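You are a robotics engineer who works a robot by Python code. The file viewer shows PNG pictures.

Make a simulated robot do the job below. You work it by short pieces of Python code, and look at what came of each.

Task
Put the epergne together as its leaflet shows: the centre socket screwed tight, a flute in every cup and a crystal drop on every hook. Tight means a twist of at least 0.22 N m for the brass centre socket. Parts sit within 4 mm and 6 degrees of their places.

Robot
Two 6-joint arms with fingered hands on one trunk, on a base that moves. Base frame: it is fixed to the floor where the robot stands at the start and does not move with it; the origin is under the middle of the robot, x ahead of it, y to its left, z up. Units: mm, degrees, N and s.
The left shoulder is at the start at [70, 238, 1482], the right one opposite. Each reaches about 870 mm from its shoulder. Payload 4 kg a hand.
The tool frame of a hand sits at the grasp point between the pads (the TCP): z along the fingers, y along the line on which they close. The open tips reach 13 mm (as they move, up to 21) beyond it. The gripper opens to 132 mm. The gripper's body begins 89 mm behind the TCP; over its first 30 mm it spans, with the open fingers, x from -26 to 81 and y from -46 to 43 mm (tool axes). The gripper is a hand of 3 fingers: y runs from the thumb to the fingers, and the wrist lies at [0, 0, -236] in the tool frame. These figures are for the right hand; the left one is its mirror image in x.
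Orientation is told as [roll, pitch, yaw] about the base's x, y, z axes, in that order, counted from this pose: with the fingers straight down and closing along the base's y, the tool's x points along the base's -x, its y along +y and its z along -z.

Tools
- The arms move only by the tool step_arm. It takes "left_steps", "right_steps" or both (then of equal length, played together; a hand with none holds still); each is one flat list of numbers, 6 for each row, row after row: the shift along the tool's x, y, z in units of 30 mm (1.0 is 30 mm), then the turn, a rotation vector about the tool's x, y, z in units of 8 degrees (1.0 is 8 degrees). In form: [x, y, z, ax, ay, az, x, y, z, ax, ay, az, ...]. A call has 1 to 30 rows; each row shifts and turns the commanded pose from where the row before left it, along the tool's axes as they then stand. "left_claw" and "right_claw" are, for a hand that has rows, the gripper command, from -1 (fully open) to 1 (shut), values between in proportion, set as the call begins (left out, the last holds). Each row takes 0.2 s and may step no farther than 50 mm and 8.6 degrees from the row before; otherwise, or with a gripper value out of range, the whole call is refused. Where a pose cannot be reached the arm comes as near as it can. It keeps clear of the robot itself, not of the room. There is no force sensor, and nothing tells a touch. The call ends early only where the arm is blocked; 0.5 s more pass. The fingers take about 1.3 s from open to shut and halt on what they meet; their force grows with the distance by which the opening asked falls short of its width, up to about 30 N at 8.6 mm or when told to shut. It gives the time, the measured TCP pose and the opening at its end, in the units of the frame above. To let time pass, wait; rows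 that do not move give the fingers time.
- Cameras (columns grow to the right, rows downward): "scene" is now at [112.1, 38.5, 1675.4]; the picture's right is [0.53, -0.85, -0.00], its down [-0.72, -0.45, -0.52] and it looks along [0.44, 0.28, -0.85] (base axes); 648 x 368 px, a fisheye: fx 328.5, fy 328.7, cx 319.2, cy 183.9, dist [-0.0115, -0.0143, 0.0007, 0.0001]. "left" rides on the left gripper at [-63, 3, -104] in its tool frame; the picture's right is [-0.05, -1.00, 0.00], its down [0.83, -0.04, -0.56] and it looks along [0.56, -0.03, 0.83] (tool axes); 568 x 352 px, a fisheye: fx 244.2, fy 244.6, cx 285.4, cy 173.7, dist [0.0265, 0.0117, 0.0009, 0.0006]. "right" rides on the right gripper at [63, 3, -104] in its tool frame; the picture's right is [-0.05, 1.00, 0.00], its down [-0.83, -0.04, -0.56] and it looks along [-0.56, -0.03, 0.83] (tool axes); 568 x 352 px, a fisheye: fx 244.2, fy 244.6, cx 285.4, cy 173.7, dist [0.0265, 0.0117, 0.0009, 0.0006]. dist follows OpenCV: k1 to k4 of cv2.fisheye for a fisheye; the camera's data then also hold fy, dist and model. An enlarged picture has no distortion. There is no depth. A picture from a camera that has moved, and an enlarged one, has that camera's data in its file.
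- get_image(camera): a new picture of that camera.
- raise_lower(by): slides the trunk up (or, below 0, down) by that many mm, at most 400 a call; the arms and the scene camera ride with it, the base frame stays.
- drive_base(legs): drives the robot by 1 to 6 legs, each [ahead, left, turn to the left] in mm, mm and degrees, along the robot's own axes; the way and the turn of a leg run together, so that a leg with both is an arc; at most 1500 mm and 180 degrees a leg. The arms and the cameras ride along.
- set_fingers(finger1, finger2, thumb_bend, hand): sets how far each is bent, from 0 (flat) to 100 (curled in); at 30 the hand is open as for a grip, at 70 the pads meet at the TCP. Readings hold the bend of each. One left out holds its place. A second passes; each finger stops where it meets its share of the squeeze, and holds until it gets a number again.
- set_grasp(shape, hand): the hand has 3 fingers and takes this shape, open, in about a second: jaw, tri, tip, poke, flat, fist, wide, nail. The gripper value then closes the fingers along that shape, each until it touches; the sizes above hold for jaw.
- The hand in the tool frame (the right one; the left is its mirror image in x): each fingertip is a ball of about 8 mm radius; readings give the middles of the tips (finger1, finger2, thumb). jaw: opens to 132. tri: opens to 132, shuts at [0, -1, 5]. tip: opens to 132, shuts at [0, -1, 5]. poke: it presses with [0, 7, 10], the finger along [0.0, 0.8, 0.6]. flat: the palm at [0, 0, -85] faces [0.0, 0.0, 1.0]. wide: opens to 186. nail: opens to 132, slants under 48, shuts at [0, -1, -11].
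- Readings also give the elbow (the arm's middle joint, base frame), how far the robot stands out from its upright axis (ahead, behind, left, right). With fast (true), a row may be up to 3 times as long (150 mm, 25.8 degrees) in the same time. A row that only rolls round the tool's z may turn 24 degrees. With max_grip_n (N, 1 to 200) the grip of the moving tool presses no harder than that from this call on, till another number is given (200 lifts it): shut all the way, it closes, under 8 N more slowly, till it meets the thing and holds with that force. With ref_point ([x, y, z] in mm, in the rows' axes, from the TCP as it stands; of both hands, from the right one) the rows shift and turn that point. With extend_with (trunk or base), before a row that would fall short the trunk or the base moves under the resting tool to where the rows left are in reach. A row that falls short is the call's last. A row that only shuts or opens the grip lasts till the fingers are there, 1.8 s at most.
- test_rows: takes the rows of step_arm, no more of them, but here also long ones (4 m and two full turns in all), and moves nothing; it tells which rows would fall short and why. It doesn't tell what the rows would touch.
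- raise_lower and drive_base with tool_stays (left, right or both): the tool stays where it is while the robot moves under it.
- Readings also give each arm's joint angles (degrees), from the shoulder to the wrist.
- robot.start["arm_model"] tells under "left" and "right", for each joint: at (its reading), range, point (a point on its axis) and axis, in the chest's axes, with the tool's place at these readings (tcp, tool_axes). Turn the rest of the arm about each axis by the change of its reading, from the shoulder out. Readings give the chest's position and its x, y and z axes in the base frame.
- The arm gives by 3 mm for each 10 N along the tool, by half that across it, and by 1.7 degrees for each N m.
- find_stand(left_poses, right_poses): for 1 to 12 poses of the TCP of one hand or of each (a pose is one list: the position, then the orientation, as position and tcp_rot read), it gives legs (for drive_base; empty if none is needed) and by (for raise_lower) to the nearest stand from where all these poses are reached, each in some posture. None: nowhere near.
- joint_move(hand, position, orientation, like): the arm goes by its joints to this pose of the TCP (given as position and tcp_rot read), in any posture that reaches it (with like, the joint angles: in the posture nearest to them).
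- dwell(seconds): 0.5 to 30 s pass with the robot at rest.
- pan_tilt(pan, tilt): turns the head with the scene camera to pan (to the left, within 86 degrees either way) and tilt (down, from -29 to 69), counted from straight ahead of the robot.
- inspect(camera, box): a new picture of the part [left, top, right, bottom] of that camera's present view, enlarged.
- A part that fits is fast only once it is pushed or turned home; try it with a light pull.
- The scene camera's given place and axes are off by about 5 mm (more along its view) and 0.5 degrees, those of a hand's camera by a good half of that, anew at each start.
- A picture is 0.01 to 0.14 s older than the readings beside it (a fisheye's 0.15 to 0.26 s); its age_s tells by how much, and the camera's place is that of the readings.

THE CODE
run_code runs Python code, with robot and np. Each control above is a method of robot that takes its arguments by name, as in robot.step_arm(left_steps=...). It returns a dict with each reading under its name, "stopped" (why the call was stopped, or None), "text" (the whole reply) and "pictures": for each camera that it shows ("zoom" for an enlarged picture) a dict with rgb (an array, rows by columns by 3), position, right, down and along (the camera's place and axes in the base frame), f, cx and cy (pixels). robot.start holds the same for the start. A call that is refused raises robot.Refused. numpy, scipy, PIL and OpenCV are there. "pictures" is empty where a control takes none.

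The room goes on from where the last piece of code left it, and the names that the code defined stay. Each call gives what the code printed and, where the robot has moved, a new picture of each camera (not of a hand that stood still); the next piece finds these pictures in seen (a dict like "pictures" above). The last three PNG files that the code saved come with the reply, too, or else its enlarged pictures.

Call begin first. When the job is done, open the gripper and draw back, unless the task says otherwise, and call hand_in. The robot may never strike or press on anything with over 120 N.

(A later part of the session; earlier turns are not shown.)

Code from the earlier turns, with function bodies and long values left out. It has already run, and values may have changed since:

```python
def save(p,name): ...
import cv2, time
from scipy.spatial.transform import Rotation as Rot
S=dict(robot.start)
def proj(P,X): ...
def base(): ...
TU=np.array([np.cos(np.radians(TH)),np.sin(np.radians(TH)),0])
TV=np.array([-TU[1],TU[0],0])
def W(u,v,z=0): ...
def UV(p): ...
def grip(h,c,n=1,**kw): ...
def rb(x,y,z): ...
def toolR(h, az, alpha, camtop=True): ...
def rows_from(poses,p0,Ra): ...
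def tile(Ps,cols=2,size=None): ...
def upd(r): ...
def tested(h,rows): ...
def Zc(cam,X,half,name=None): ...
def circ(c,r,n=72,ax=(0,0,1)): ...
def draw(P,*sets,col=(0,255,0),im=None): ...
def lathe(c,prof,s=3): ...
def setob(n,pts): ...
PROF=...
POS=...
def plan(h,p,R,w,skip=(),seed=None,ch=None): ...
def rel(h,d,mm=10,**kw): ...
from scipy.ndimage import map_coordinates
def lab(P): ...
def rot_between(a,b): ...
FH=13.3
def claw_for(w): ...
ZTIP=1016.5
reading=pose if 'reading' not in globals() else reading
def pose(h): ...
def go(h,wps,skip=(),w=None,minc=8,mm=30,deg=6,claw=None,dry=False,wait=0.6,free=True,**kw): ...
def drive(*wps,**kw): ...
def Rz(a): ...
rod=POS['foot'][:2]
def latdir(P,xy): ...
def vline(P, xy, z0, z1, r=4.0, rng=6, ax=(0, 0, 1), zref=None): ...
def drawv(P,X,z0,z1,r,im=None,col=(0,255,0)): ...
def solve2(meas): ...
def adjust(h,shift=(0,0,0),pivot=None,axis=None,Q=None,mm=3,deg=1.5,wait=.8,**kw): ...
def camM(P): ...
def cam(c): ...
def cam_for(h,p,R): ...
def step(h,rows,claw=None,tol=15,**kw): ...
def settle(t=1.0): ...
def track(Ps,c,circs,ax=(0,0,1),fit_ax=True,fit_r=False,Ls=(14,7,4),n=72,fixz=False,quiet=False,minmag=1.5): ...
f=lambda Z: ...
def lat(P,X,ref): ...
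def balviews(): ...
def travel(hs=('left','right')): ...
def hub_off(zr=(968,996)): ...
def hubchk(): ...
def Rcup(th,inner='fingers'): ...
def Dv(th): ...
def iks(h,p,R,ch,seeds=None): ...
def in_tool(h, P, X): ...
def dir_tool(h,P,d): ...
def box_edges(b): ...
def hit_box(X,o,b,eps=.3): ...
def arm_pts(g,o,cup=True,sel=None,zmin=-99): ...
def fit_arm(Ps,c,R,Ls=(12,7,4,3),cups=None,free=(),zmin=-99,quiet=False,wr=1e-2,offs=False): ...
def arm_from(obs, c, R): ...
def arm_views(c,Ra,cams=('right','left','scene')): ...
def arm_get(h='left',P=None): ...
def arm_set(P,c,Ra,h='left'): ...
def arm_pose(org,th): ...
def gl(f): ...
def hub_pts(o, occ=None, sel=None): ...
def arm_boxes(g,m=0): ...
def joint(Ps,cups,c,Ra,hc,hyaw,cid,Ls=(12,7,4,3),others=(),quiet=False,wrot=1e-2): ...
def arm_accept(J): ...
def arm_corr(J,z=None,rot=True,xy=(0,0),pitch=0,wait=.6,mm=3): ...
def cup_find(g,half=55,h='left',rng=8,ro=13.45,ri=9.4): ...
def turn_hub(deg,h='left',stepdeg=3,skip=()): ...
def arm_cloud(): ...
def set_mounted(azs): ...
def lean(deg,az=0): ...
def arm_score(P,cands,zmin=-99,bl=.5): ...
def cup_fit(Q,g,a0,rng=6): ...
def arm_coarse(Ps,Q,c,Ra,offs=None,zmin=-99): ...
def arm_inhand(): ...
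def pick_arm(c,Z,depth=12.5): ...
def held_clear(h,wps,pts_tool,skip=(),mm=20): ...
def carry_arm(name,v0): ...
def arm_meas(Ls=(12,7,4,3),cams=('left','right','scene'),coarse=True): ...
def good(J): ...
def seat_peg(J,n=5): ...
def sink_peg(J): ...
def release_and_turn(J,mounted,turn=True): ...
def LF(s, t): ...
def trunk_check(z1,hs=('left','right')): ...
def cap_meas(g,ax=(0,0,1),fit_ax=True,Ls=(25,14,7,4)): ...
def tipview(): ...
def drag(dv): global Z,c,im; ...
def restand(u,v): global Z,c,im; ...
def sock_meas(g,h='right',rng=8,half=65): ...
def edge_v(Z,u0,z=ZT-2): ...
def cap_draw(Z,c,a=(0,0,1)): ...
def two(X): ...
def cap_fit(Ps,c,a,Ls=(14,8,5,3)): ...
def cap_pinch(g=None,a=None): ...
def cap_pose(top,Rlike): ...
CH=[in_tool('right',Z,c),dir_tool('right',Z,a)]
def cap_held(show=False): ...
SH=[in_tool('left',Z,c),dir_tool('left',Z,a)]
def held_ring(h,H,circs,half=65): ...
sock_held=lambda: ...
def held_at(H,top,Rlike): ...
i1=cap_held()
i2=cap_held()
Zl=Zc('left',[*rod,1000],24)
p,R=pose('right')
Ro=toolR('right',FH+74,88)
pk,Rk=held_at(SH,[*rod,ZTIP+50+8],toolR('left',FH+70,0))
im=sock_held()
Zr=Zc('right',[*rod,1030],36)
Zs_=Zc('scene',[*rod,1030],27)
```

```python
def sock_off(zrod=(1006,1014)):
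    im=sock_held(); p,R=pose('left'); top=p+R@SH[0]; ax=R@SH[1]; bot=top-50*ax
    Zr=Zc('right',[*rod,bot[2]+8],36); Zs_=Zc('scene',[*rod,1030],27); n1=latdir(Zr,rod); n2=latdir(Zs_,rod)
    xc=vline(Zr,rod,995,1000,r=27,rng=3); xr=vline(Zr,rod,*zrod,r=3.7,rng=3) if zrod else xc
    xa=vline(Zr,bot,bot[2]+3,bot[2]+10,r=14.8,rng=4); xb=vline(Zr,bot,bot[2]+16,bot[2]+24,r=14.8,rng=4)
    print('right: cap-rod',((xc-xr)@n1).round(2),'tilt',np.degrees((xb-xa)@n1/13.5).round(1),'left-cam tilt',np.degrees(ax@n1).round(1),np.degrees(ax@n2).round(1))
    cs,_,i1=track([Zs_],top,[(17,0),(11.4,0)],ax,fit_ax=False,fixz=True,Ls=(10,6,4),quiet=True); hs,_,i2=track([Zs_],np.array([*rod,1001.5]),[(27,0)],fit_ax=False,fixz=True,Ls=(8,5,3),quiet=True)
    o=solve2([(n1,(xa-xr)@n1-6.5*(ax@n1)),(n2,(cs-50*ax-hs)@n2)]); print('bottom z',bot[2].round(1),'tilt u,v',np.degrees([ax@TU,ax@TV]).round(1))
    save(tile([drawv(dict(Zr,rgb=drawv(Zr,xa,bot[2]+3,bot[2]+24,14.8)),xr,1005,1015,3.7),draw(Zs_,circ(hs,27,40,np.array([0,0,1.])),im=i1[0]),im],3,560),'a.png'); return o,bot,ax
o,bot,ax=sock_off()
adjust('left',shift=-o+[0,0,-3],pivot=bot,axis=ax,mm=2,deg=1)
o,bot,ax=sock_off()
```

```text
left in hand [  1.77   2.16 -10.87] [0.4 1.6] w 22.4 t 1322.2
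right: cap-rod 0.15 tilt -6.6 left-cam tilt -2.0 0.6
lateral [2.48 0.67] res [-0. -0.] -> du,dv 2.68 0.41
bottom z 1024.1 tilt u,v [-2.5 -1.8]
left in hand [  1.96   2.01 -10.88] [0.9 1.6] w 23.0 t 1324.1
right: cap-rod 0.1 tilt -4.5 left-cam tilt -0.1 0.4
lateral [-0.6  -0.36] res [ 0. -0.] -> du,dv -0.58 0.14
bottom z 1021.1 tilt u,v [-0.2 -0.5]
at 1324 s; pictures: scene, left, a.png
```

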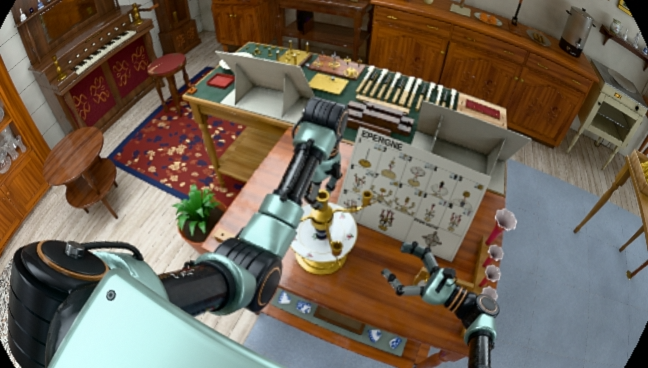

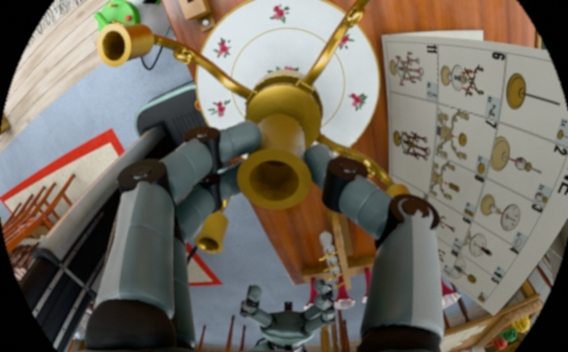

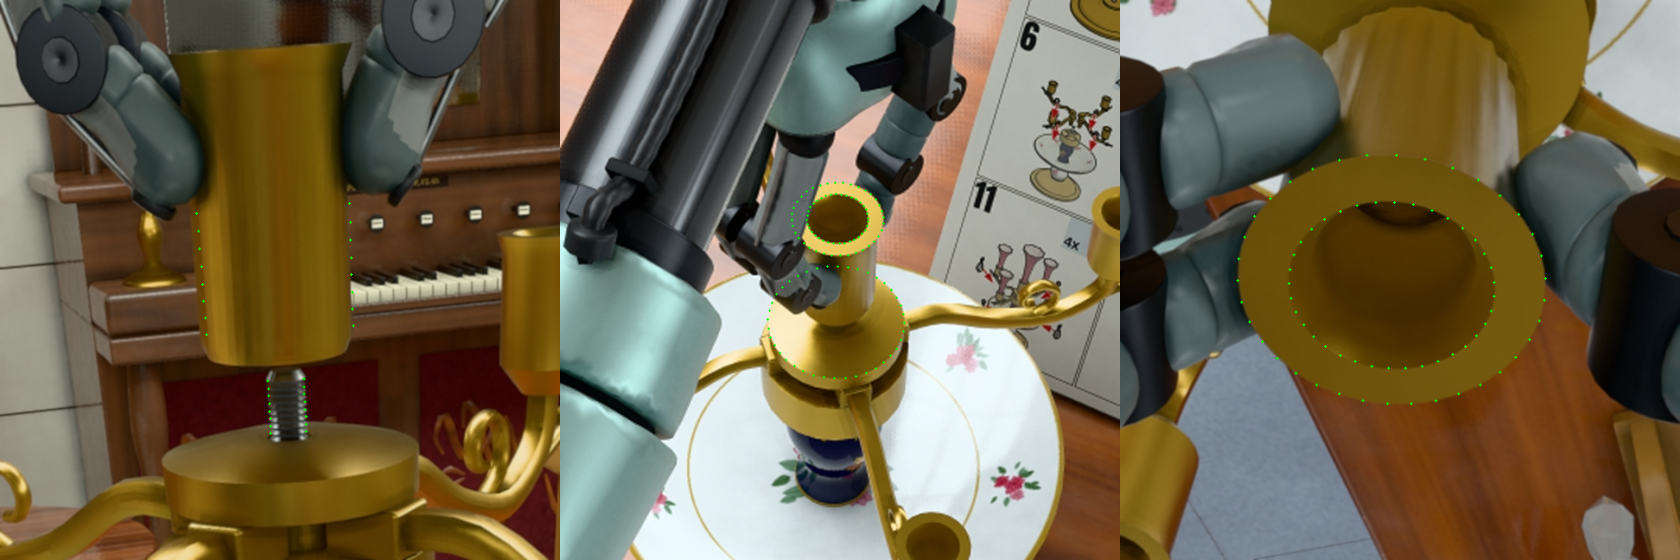

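```python
def sides(P,xy,z0,z1,r,rng=2.5):
    n=latdir(P,xy); zs=np.linspace(z0,z1,30); I=lab(P); out=[]
    for sg in (-1,1):
        s=sg*r+np.arange(-rng,rng,.05); X=np.array([*xy[:2],0.])+zs[:,None,None]*np.array([0,0,1.])+s[None,:,None]*n; uv=proj(P,X)
        val=np.stack([map_coordinates(I[...,c],[uv[...,1],uv[...,0]],order=1,mode='nearest') for c in range(3)],-1)
        g=np.sqrt(np.linalg.norm(np.gradient(val,axis=1)*[.5,1,1],axis=2)).mean(0); out.append(s[np.argmax(g)])
    return np.array([*xy[:2],0.])+n*np.mean(out),(out[1]-out[0])/2
def sock_off():
    im=sock_held(); p,R=pose('left'); top=p+R@SH[0]; ax=R@SH[1]; bot=top-50*ax
    Zr=Zc('right',[*rod,bot[2]+8],36); Zs_=Zc('scene',[*rod,1030],27); n1=latdir(Zr,rod); n2=latdir(Zs_,rod)
    xc,rc=sides(Zr,rod,995,1000,27); xr=vline(Zr,rod,1006,1012,r=3.7,rng=3)
    xa,ra=sides(Zr,bot,bot[2]+3,bot[2]+10,14.3,3); xb,rb_=sides(Zr,bot,bot[2]+16,bot[2]+24,14.3,3)
    print('right: cap-rod',((xc-xr)@n1).round(2),'r',rc,ra,rb_,'tilt',np.degrees((xb-xa)@n1/13.5).round(1),'left-cam tilt',np.degrees(ax@n1).round(1),np.degrees(ax@n2).round(1))
    cs,_,i1=track([Zs_],top,[(17,0),(11.4,0)],ax,fit_ax=False,fixz=True,Ls=(10,6,4),quiet=True); hs,_,i2=track([Zs_],np.array([*rod,1001.5]),[(27,0)],fit_ax=False,fixz=True,Ls=(8,5,3),quiet=True)
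    o=solve2([(n1,(xa-xr)@n1-6.5*(ax@n1)),(n2,(cs-50*ax-hs)@n2)]); print('bottom z',bot[2].round(1),'tilt u,v',np.degrees([ax@TU,ax@TV]).round(1))
    save(tile([drawv(dict(Zr,rgb=drawv(Zr,xa,bot[2]+3,bot[2]+24,ra)),xr,1005,1015,3.7),draw(Zs_,circ(hs,27,40,np.array([0,0,1.])),im=i1[0]),im],3,560),'a.png'); return o,bot,ax
o,bot,ax=sock_off()
adjust('left',shift=-o+[0,0,-1.5],pivot=bot,axis=ax,mm=2,deg=1)
o,bot,ax=sock_off()
```

```text
left in hand [  1.91   2.01 -10.93] [1.  1.6] w 23.0 t 1324.1
right: cap-rod 0.17 r 27.224999999999998 15.349999999999998 15.049999999999997 tilt -0.8 left-cam tilt -0.0 0.5
lateral [-1.45 -0.46] res [-0. -0.] -> du,dv -1.55 -0.17
bottom z 1021.1 tilt u,v [-0.2 -0.6]
left in hand [  1.94   2.01 -10.92] [1.  1.6] w 23.0 t 1325.6
right: cap-rod 0.15 r 27.15 15.224999999999998 15.024999999999999 tilt -0.6 left-cam tilt 0.0 0.1
lateral [ 0.61 -0.31] res [-0. -0.] -> du,dv 0.82 0.68
bottom z 1019.6 tilt u,v [-0.  -0.1]
at 1326 s; pictures: scene, a.png
```

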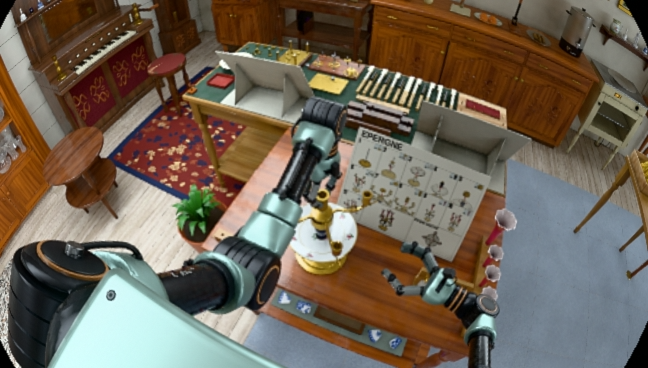

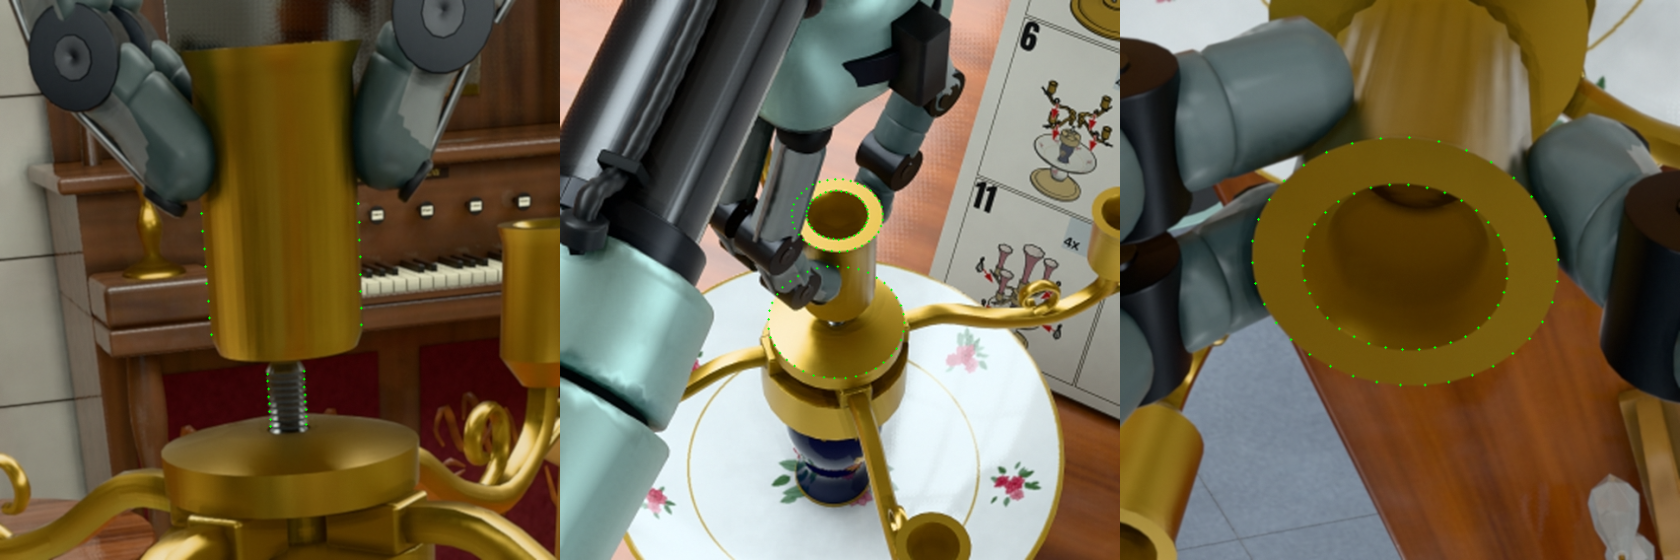

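```python
def arc_z(P,r,z0,lats,rng=4,xy=None):
    xy=rod if xy is None else xy; n=latdir(P,xy); fw=np.r_[P['position'][:2]-xy[:2],0]; fw/=np.linalg.norm(fw); I=lab(P); zs=z0+np.arange(-rng,rng,.05)
    X=np.array([[np.array([*xy[:2],z])+n*l+fw*np.sqrt(r*r-l*l) for z in zs] for l in lats]); uv=proj(P,X)
    val=np.stack([map_coordinates(I[...,c],[uv[...,1],uv[...,0]],order=1,mode='nearest') for c in range(3)],-1)
    g=np.sqrt(np.linalg.norm(np.gradient(val,axis=1),axis=2)).mean(0); z=zs[np.argmax(g)]; return z,X[:,np.argmax(g)]
def sock_h(g,rng=4):
    Zr=Zc('right',[*rod,1018],30)
    zc,Xc=arc_z(Zr,27,993.5,np.linspace(-8,8,9),3); zb,Xb=arc_z(Zr,14.6,g+zc-993.5,np.linspace(-10,10,21),rng)
    h=zb-zc+993.5; print('socket bottom',round(h,2),'(cap ref',round(zc,1),') cmd z',pose('left')[0][2].round(1),'err',(reading('left')[0]-pose('left')[0]).round(1)); return h,draw(Zr,Xc,Xb)
h0,i0=sock_h(1019.6)
rel('left',-o*.6); rel('left',[0,0,-4],mm=1); settle(.6); h1,i1=sock_h(h0-3); sock_held()
rel('left',[0,0,-2.5],mm=1); settle(.6); h2,i2=sock_h(h1-1.5); sock_held()
save(tile([i0,i1,i2],3,520),'a.png')
```

```text
socket bottom 1019.7 (cap ref 993.3 ) cmd z 1058.6 err [-1.2  0.5 -0. ]
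socket bottom 1016.45 (cap ref 993.4 ) cmd z 1054.6 err [-2.2  0.4  2.4]
left in hand [  2.     1.24 -10.83] [1.3 0.3] w 22.5 t 1327.9
socket bottom 1012.8 (cap ref 993.3 ) cmd z 1052.1 err [-1.3 -0.4 -0. ]
left in hand [  1.98   1.06 -10.51] [1.4 0.6] w 21.8 t 1329.6
at 1330 s; pictures: scene, left, a.png
```

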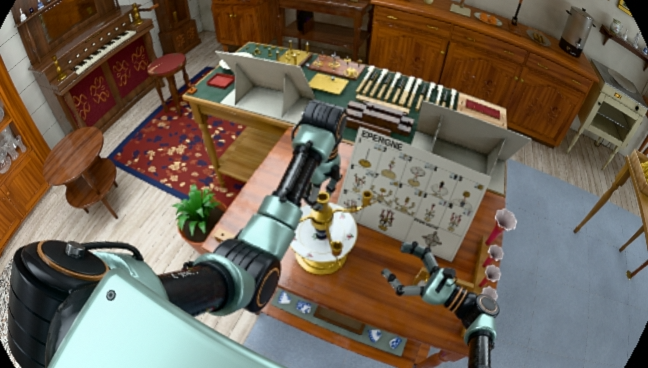

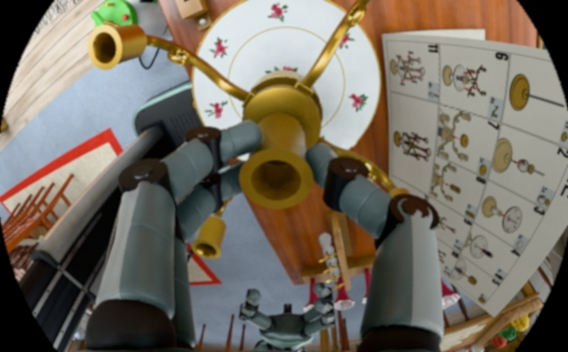

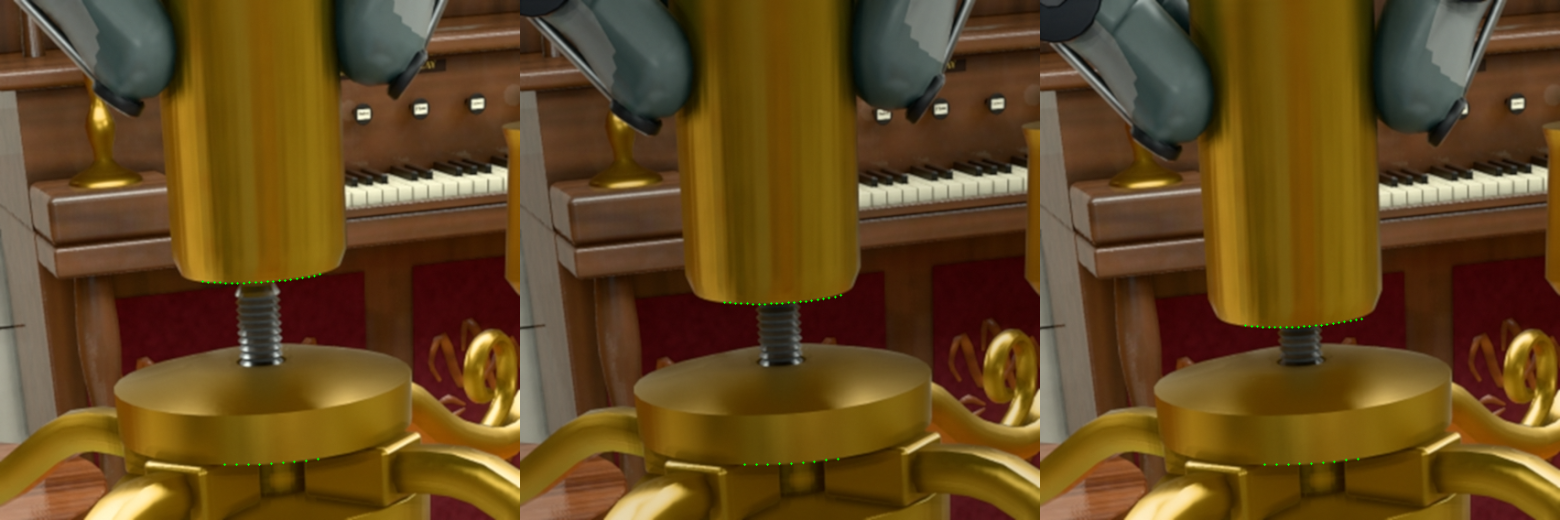

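```python
ims=[];h=h2
for i in range(3):
    rel('left',[0,0,-2],mm=1); settle(.6); hn,im=sock_h(h-1,2.5); sock_held(); ims.append(im)
    stop=h-hn<.8; h=hn
    if stop: break
save(tile(ims,3,520),'a.png')
```

```text
socket bottom 1010.6 (cap ref 993.3 ) cmd z 1050.1 err [-0.9  0.3 -0. ]
left in hand [  1.89   1.11 -10.82] [1.1 0.2] w 22.3 t 1331.1
socket bottom 1009.55 (cap ref 993.4 ) cmd z 1048.1 err [-2.3  0.4  1.5]
left in hand [  1.8    1.41 -10.54] [1.  1.3] w 21.8 t 1332.5
socket bottom 1009.55 (cap ref 993.4 ) cmd z 1046.1 err [-2.   1.   2.2]
left in hand [  1.83   1.7  -11.3 ] [0.9 1.3] w 22.5 t 1333.7
at 1334 s; pictures: scene, left, a.png
```

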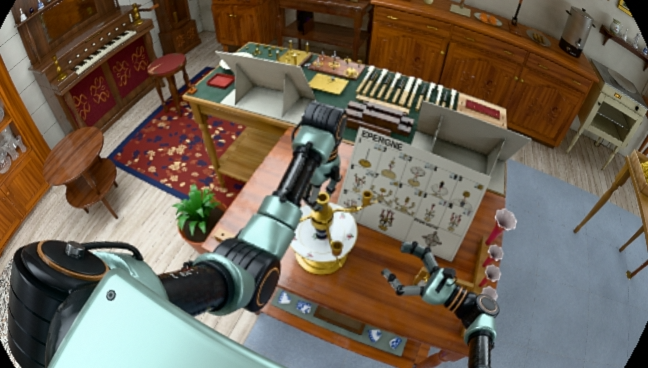

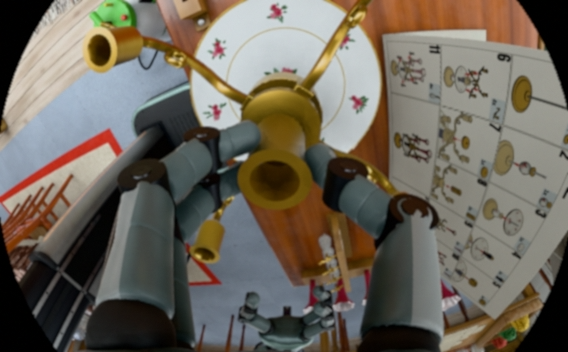

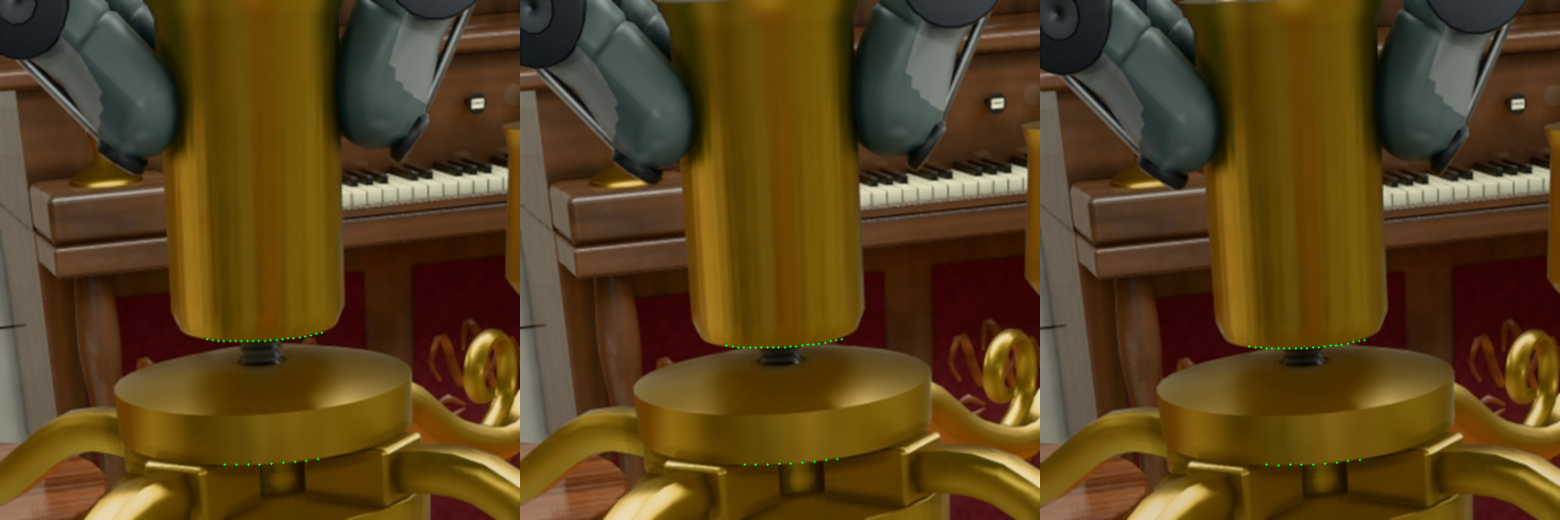

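```python
def screw(deg,dz=0,stepdeg=8,h='left',piv=None,wait=.5):
    p,R=pose(h); c0=p+R@(SH[0]-15*SH[1] if piv is None else piv); n=int(np.ceil(abs(deg)/stepdeg))
    ps=[(c0+Rz(-deg*i/n)@(p-c0)+[0,0,dz*i/n],Rz(-deg*i/n)@R) for i in range(1,n+1)]
    rows=rows_from(ps,p,R)
    for i in range(0,n,30):
        tested(h,rows[i:i+30]); step(h,rows[i:i+30])
    if wait: settle(wait)
    print('j6',S[h+'_joint angles'][6],'allow',S[h+" joints allow a turn about the tool's z of"])
rel('left',[0,0,1]); ims=[]
for i in range(3):
    screw(106,-.35); h,im=sock_h(h,2); sock_held(); ims.append(im)
save(tile(ims,3,520),'a.png')
```

```text
j6 53.6 allow [220.0, -110.0]
socket bottom 1009.15 (cap ref 993.4 ) cmd z 1046.8 err [-1.  -1.3  2.1]
left in hand [  1.97   1.52 -11.29] [1.2 1.4] w 22.9 t 1337.8
j6 -52.3 allow [120.0, -220.0]
socket bottom 1008.8 (cap ref 994.8 ) cmd z 1046.4 err [-2.   0.2  1.3]
left in hand [  1.94   1.47 -11.26] [1.3 1.4] w 22.9 t 1341.4
j6 -157.9 allow [10.0, -330.0]
socket bottom 1008.35 (cap ref 993.2 ) cmd z 1046.1 err [-1.3  1.4  1.8]
left in hand [  1.82   1.59 -10.53] [1.4 1.5] w 22.0 t 1345.2
at 1345 s; pictures: scene, left, a.png
```

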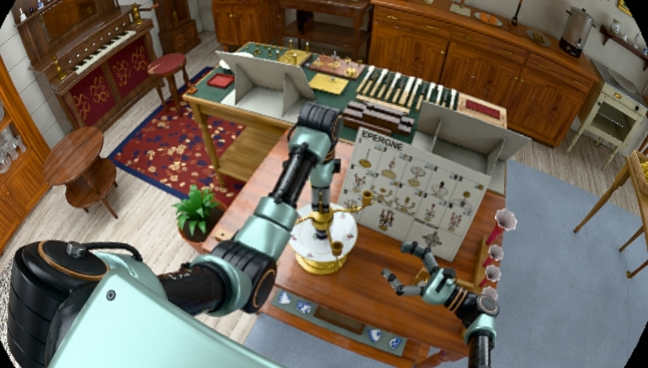

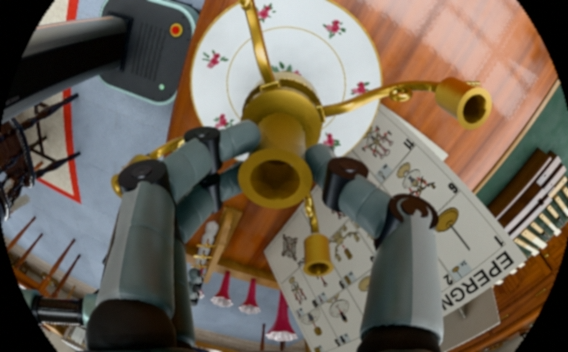

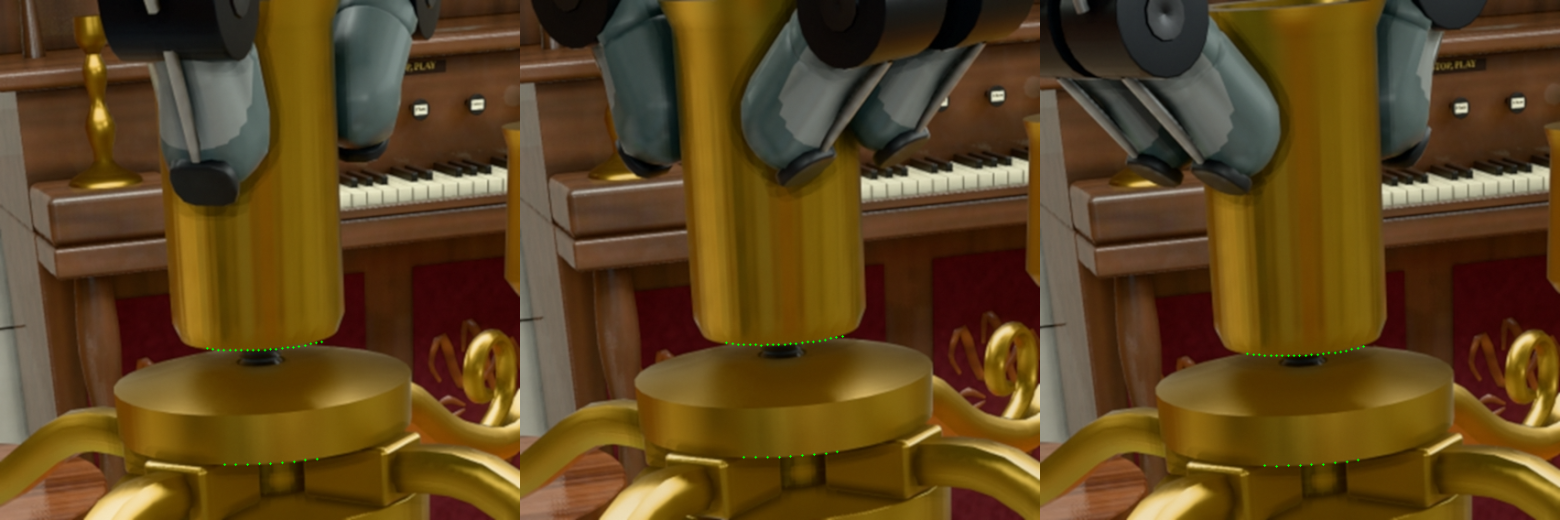

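```python
def rewind(depth=-11,w=20):
    grip('left',claw_for(42),n=3); settle(.5); sock_held()
    p,R=pose('left'); top=p+R@SH[0]
    n=int(np.ceil((160-S['left_joint angles'][6])/23)); a=(160-S['left_joint angles'][6])/n
    rows=[[0,0,0,0,0,-a/8]]*n; tested('left',rows); step('left',rows); settle(.6)
    p,R=pose('left'); SH[:]=[R.T@(top-p),R.T@[0,0,1.]]; sock_held()
    p,R=pose('left'); top=p+R@SH[0]; R1=rot_between(R@SH[1],-R@[0,0,1.]).T@R; p1=top-R1@[0,1.5,depth]
    adjust('left',shift=p1-p,Q=R1@R.T,wait=.5); SH[:]=[np.array([0,1.5,depth]),np.array([0,0,-1.])]
    grip('left',claw_for(w),n=5); settle(.5); sock_held()
ims=[]
for k_ in range(2):
    rewind(); screw(160,-.55); h,im=sock_h(h-.55,1.5); ims.append(im); screw(160,-.55); h,im=sock_h(h-.55,1.5); ims.append(im); sock_held()
save(tile(ims,4,390),'a.png')
```

```text
left width 40.7 bend [57.0, 57.0, 58.0] tips [[-11.8, 28.7, 5.3], [11.9, 28.7, 4.8], [-0.1, -30.5, 4.8]]
left in hand [  0.11   1.21 -10.43] [1.5 1.5] w 40.7 t 1347.2
left in hand [  1.96  -0.91 -10.82] [1.9 0.4] w 40.7 t 1351.7
left width 25.1 bend [64.0, 63.0, 62.0] tips [[-11.7, 18.0, 4.5], [11.9, 20.4, 5.3], [0.4, -19.8, 2.7]]
left in hand [  0.3    1.41 -11.68] [0.3 0.2] w 24.1 t 1356.0
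j6 -0.6 allow [170.0, -170.0]
socket bottom 1007.8 (cap ref 995.0 ) cmd z 1045.4 err [-2.5 -1.3  1.7]
j6 -160.5 allow [10.0, -330.0]
socket bottom 1007.3 (cap ref 993.9 ) cmd z 1044.8 err [-1.9 -0.3  2.2]
left in hand [  0.36   1.13 -10.66] [-0.2 -0.1] w 23.2 t 1366.0
left width 42.8 bend [57.0, 57.0, 57.0] tips [[-11.1, 28.5, 5.5], [12.1, 28.6, 5.4], [0.3, -30.3, 4.6]]
left in hand [-1.44  1.92 -9.56] [-0.1 -0.2] w 42.8 t 1368.2
left in hand [ 0.53  1.85 -9.03] [0.2 0.2] w 43.1 t 1372.0
left width 24.1 bend [65.0, 63.0, 63.0] tips [[-11.7, 17.0, 3.9], [12.6, 19.3, 4.8], [0.2, -19.2, 2.7]]
left in hand [  0.13   1.19 -10.49] [-0.1 -0.1] w 24.0 t 1375.9
j6 -0.2 allow [170.0, -170.0]
socket bottom 1006.8 (cap ref 994.0 ) cmd z 1042.3 err [-1.7 -1.2  3.7]
j6 -160.4 allow [10.0, -330.0]
socket bottom 1006.2 (cap ref 993.4 ) cmd z 1041.8 err [-2.7  0.2  4.3]
left in hand [  0.18   1.08 -10.78] [-0.3  0.1] w 24.4 t 1385.7
at 1386 s; pictures: scene, a.png
```

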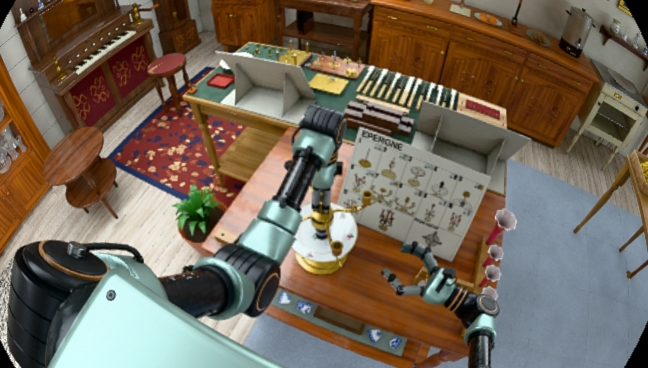

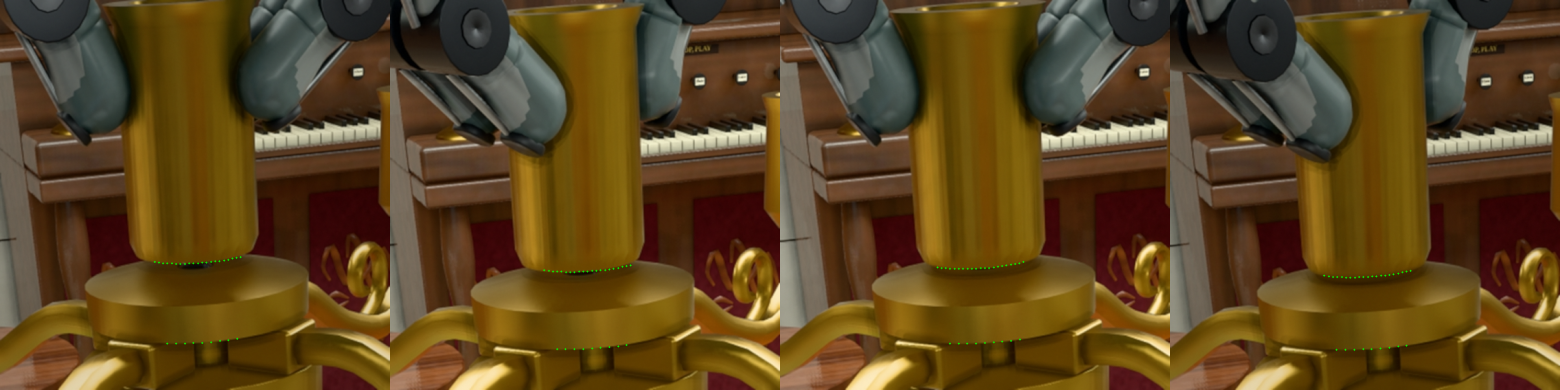

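```python
rel('left',[0,0,1.5]); rewind()
def knurl():
    p,R=pose('left'); Z=Zc('left',p+R@(SH[0]+[0,0,38]),40); P0=cam_for('left',np.zeros(3),np.eye(3)); Zt=dict(Z); M=camM(P0)@camM(cam('left')).T
    Zt.update(position=P0['position'],right=M@Z['right'],down=M@Z['down'],along=M@Z['along'])
    t=np.radians(np.arange(-50,50,.25)); ds=np.arange(32,51,.25)
    X=SH[0]+np.stack([-15.2*np.cos(t)[None]+0*ds[:,None],15.2*np.sin(t)[None]+0*ds[:,None],ds[:,None]+0*t[None]],-1)
    uv=proj(Zt,X); im=cv2.remap(Z['rgb'],uv[...,0].astype(np.float32),uv[...,1].astype(np.float32),cv2.INTER_LINEAR)
    g=im.astype(float); g=(g-g.mean())/g.std()*50+128; return np.clip(g,0,255).astype(np.uint8),Z
KN=[knurl()[0]]; hs_=[]
for i in range(5):
    screw(40,-.14); h,im=sock_h(h-.1,1.); sock_held(); k_,Z=knurl(); KN.append(k_); hs_.append(h)
save(cv2.resize(np.vstack(KN),None,fx=2,fy=2),'a.png'); save(tile([im,Z],2,500),'b.png')
```

```text
left width 41.8 bend [57.0, 57.0, 57.0] tips [[-11.8, 28.7, 4.4], [11.8, 28.7, 5.0], [0.2, -30.8, 4.2]]
left in hand [-0.32  1.45 -9.01] [-0.4  0.1] w 41.8 t 1388.0
left in hand [ 1.09  1.53 -9.23] [0.  0.2] w 42.0 t 1391.9
left width 22.8 bend [64.0, 63.0, 63.0] tips [[-12.1, 18.4, 4.9], [12.2, 20.3, 4.9], [-0.3, -18.8, 3.5]]
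left in hand [ -0.19   0.98 -10.87] [0.2 0.2] w 22.8 t 1395.2
j6 120.5 allow [290.0, -50.0]
socket bottom 1006.1 (cap ref 992.6 ) cmd z 1041.4 err [-0.9 -0.2  4.2]
left in hand [ -0.06   0.56 -10.93] [ 0.  -0.2] w 22.6 t 1397.6
j6 80.1 allow [250.0, -90.0]
socket bottom 1006.05 (cap ref 992.6 ) cmd z 1041.2 err [-0.4 -0.8  4.3]
left in hand [ -0.3   -0.33 -10.91] [0.6 0. ] w 23.1 t 1399.5
j6 40.2 allow [210.0, -130.0]
socket bottom 1005.95 (cap ref 992.6 ) cmd z 1041.1 err [-3.2 -1.5  3.6]
left in hand [ -0.11  -0.24 -11.12] [ 0.2 -0.1] w 23.2 t 1401.4
j6 0.0 allow [170.0, -170.0]
socket bottom 1005.95 (cap ref 992.7 ) cmd z 1040.9 err [-3.1  0.2  4.6]
left in hand [ -0.37  -0.4  -11.13] [ 0.  -0.3] w 23.4 t 1403.2
j6 -39.9 allow [130.0, -210.0]
socket bottom 1005.85 (cap ref 994.8 ) cmd z 1040.8 err [-3.6  0.9  4.5]
left in hand [ -0.71  -0.45 -11.23] [-0.3 -0.6] w 23.4 t 1405.0
at 1405 s; pictures: scene, left, a.png, b.png
```

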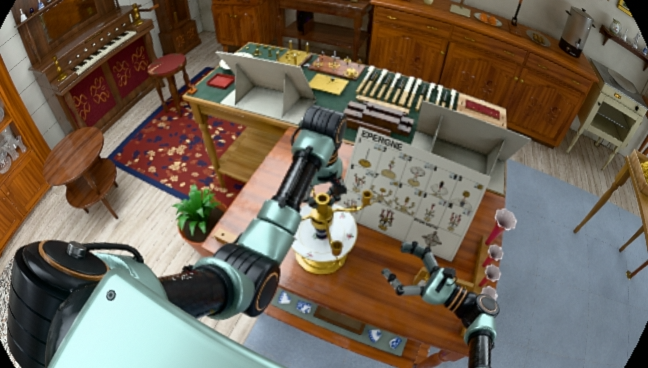

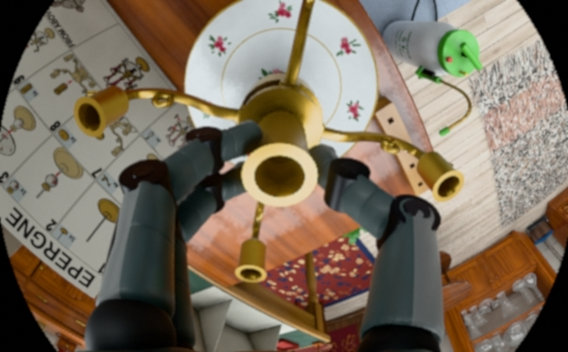

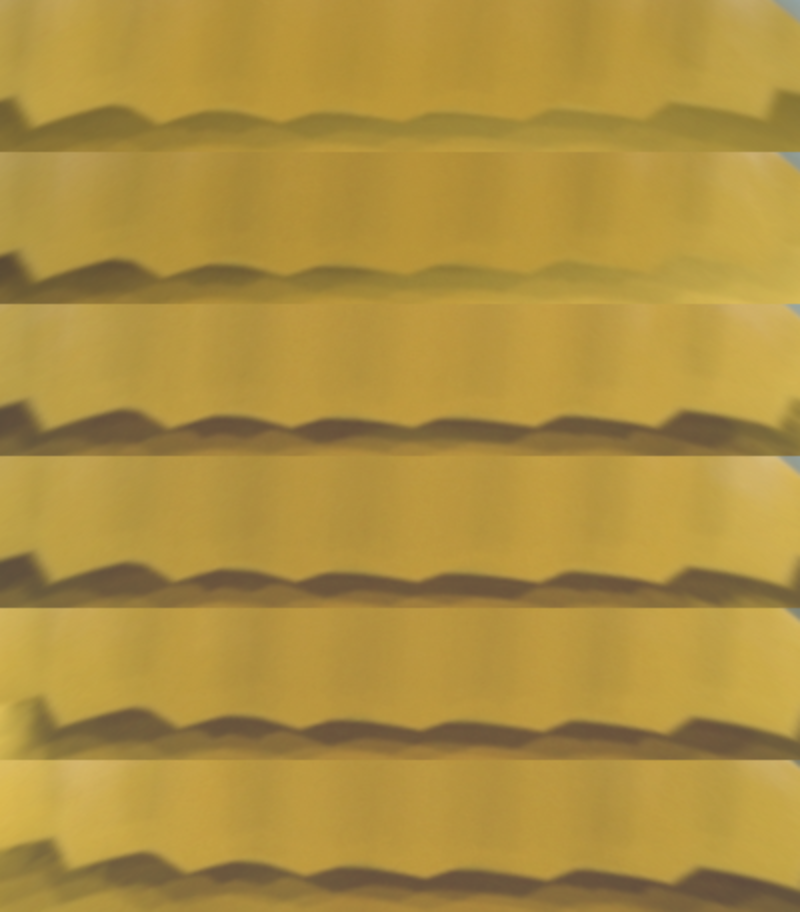

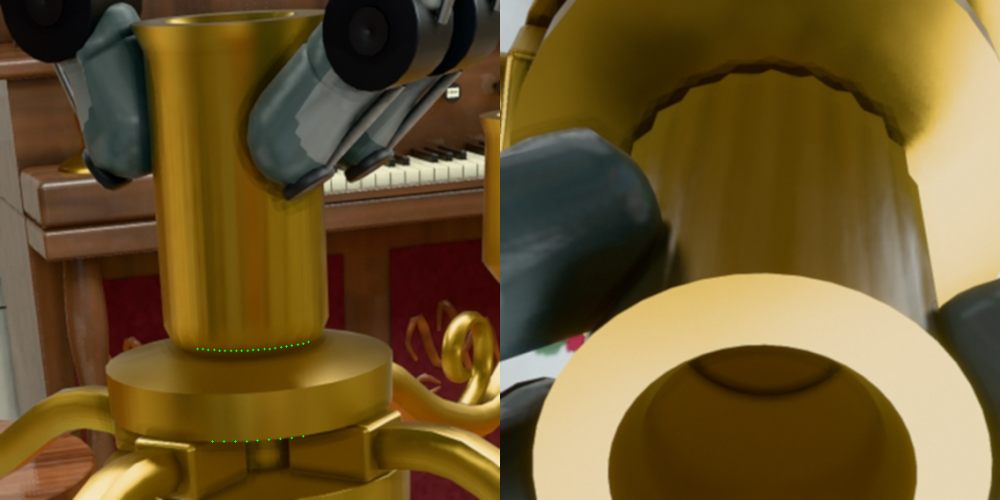

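```python
import inspect as _i
print(PROF['flute'],PROF['tall'],PROF['socket'])
st,Zk=knurl()
save(tile([cam('scene'),cam('left'),cam('right'),cv2.resize(Zk['rgb'],(568,int(568*Zk['rgb'].shape[0]/Zk['rgb'].shape[1])))],2),'a.png')
```

```text
[(9, 0), (12, 70), (29, 118)] [(10, 0), (15, 100), (40, 170)] [(0, 0), (17, 0), (17, 50), (11.4, 50)]
at 1405 s; pictures: a.png
```

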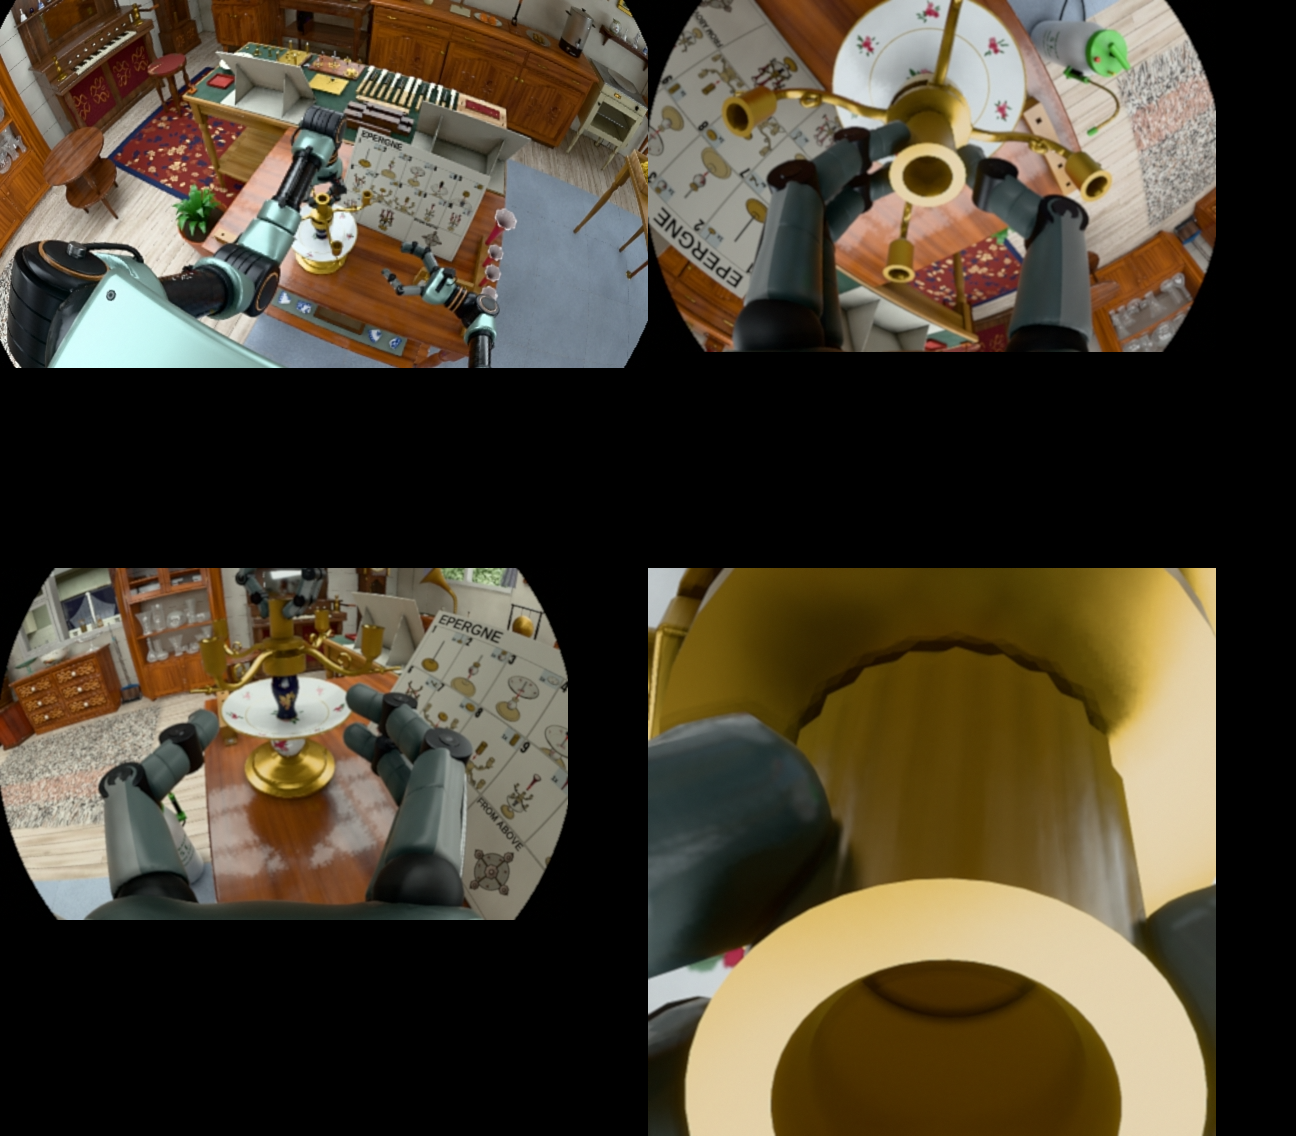

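```python
ref_r=cam('right'); 
def cups_px():
    P=cam('right'); return P
strips=[knurl()[0]]; rims=[Zc('right',[*rod,990],170)]
for k in range(4):
    screw(22.5,dz=0); strips.append(knurl()[0]); rims.append(Zc('right',[*rod,990],170))
    p,R=reading('left'); pc,Rc=pose('left'); print('err',(p-pc).round(1),np.degrees(Rot.from_matrix(R@Rc.T).as_rotvec()).round(2),'w',S['left_width'])
save(np.vstack([cv2.resize(s,None,fx=2,fy=2) for s in strips]),'a.png'); save(tile([rims[0],rims[-1]],2),'b.png')
h_,im=sock_h(1005.8); save(im,'c.png')
```

```text
j6 -62.7 allow [110.0, -230.0]
err [-3.1  0.7  3.2] [-0.04  0.31 -0.36] w 23.4
j6 -85.1 allow [80.0, -250.0]
err [-3.   1.5  3. ] [ 0.05  0.39 -0.26] w 23.5
j6 -107.7 allow [60.0, -280.0]
err [-4.3  1.8  4. ] [ 0.2   0.34 -0.46] w 23.7
j6 -130.2 allow [40.0, -300.0]
err [-3.8  2.1  4. ] [ 0.13  0.11 -0.36] w 23.7
socket bottom 1005.85 (cap ref 994.0 ) cmd z 1040.8 err [-3.8  2.1  4. ]
at 1411 s; pictures: scene, left, a.png, b.png, c.png
```

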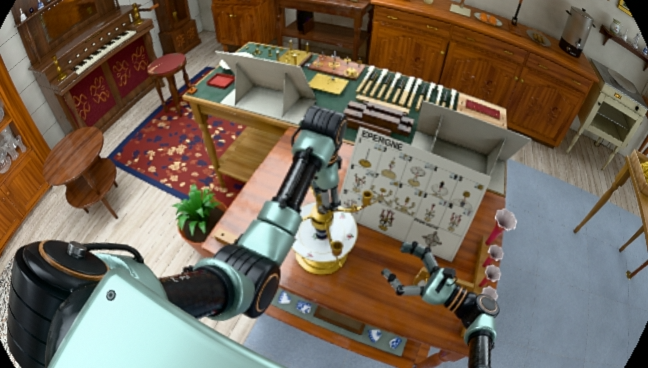

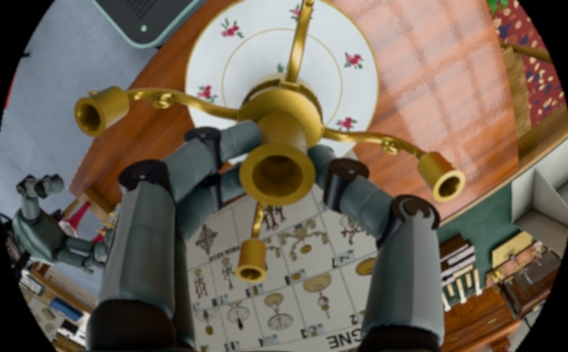

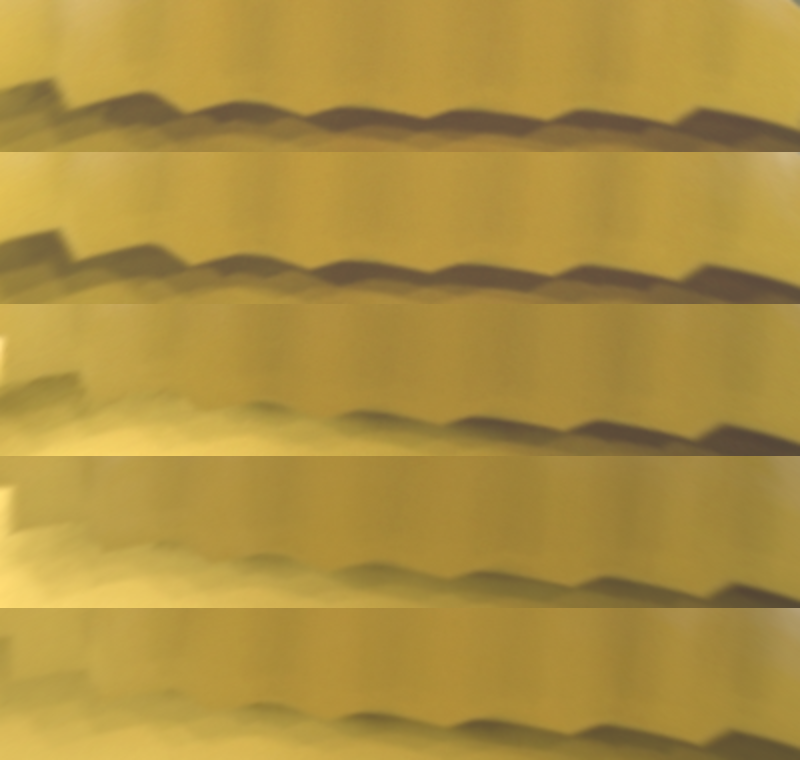

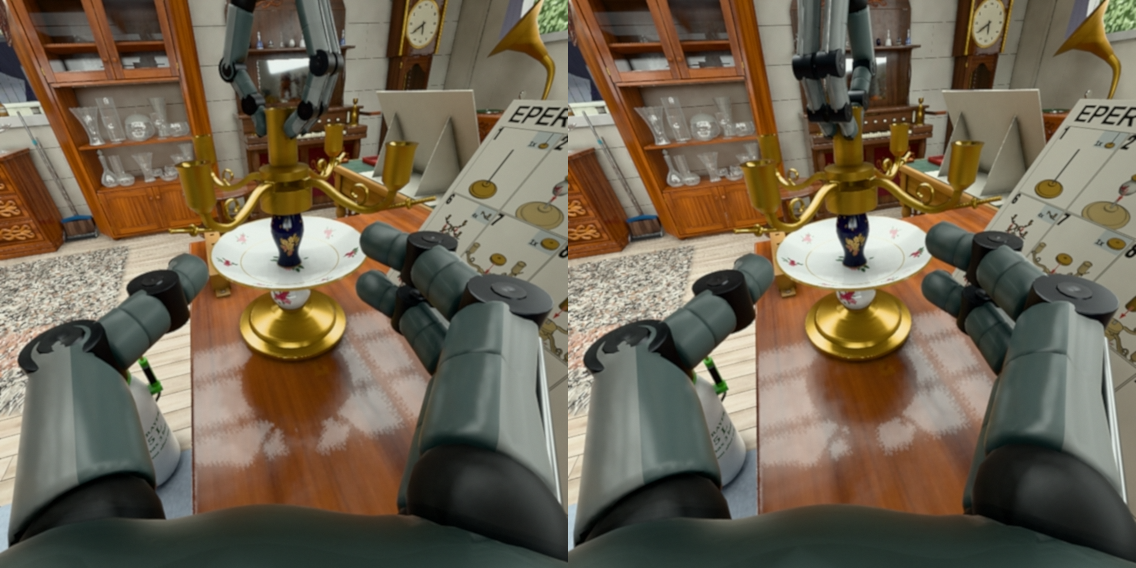

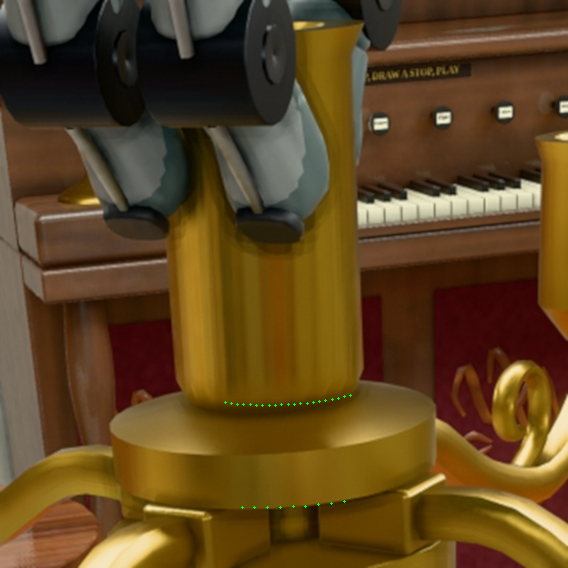

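```python
now_r=cam('right')
def crop(P,b,k=4): return cv2.resize(P['rgb'][b[1]:b[3],b[0]:b[2]],None,fx=k,fy=k,interpolation=cv2.INTER_CUBIC)
b=(185,10,400,245)
A_,B_=crop(ref_r,b,3),crop(now_r,b,3)
D_=np.dstack([cv2.cvtColor(A_,cv2.COLOR_RGB2GRAY),cv2.cvtColor(B_,cv2.COLOR_RGB2GRAY),cv2.cvtColor(B_,cv2.COLOR_RGB2GRAY)])
save(tile([A_,B_,D_],3),'a.png')
print(S['text'][:1500])
```

```text
clock: 1410.8
left_position: [431.0, 482.0, 1044.8]
left_tcp_rot: [-0.1, -0.3, 152.9]
left_width: 23.7
left_shape: jaw
left_bend: [64.0, 63.0, 63.0]
left_fingertips: [[-12.1, 17.7, 4.5], [12.0, 18.7, 5.3], [-0.5, -19.4, 3.4]]
left_joint angles: [28.3, -2.0, 0.0, 79.7, -2.3, -108.1, -130.2]
left_elbow: [127.7, 410.7, 1215.1]
right_position: [422.9, 256.8, 1007.7]
right_tcp_rot: [-6.0, 88.0, -98.9]
right_width: 65.3
right_shape: jaw
right_bend: [50.0, 50.0, 50.0]
right_fingertips: [[12.8, 41.0, 4.5], [-11.7, 41.0, 4.6], [0.3, -41.9, 4.1]]
right_joint angles: [9.7, -2.0, 0.0, 56.6, 93.2, -73.3, -24.1]
right_elbow: [138.1, -51.3, 1172.0]
trunk travel left (down, up): [-927.0, 13.0]
robot x, y, heading: [-60.6, 136.3, 13.1]
stands out: [609.0, 255.0, 295.0, 294.0]
chest position: [-57.5, 135.8, 1481.0]
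chest axes: [[0.9732, 0.23, -0.0022], [-0.23, 0.9732, -0.0006], [0.002, 0.0011, 1.0]]
head pan, tilt: [24.0, 50.1]
at 1411 s; pictures: a.png
```

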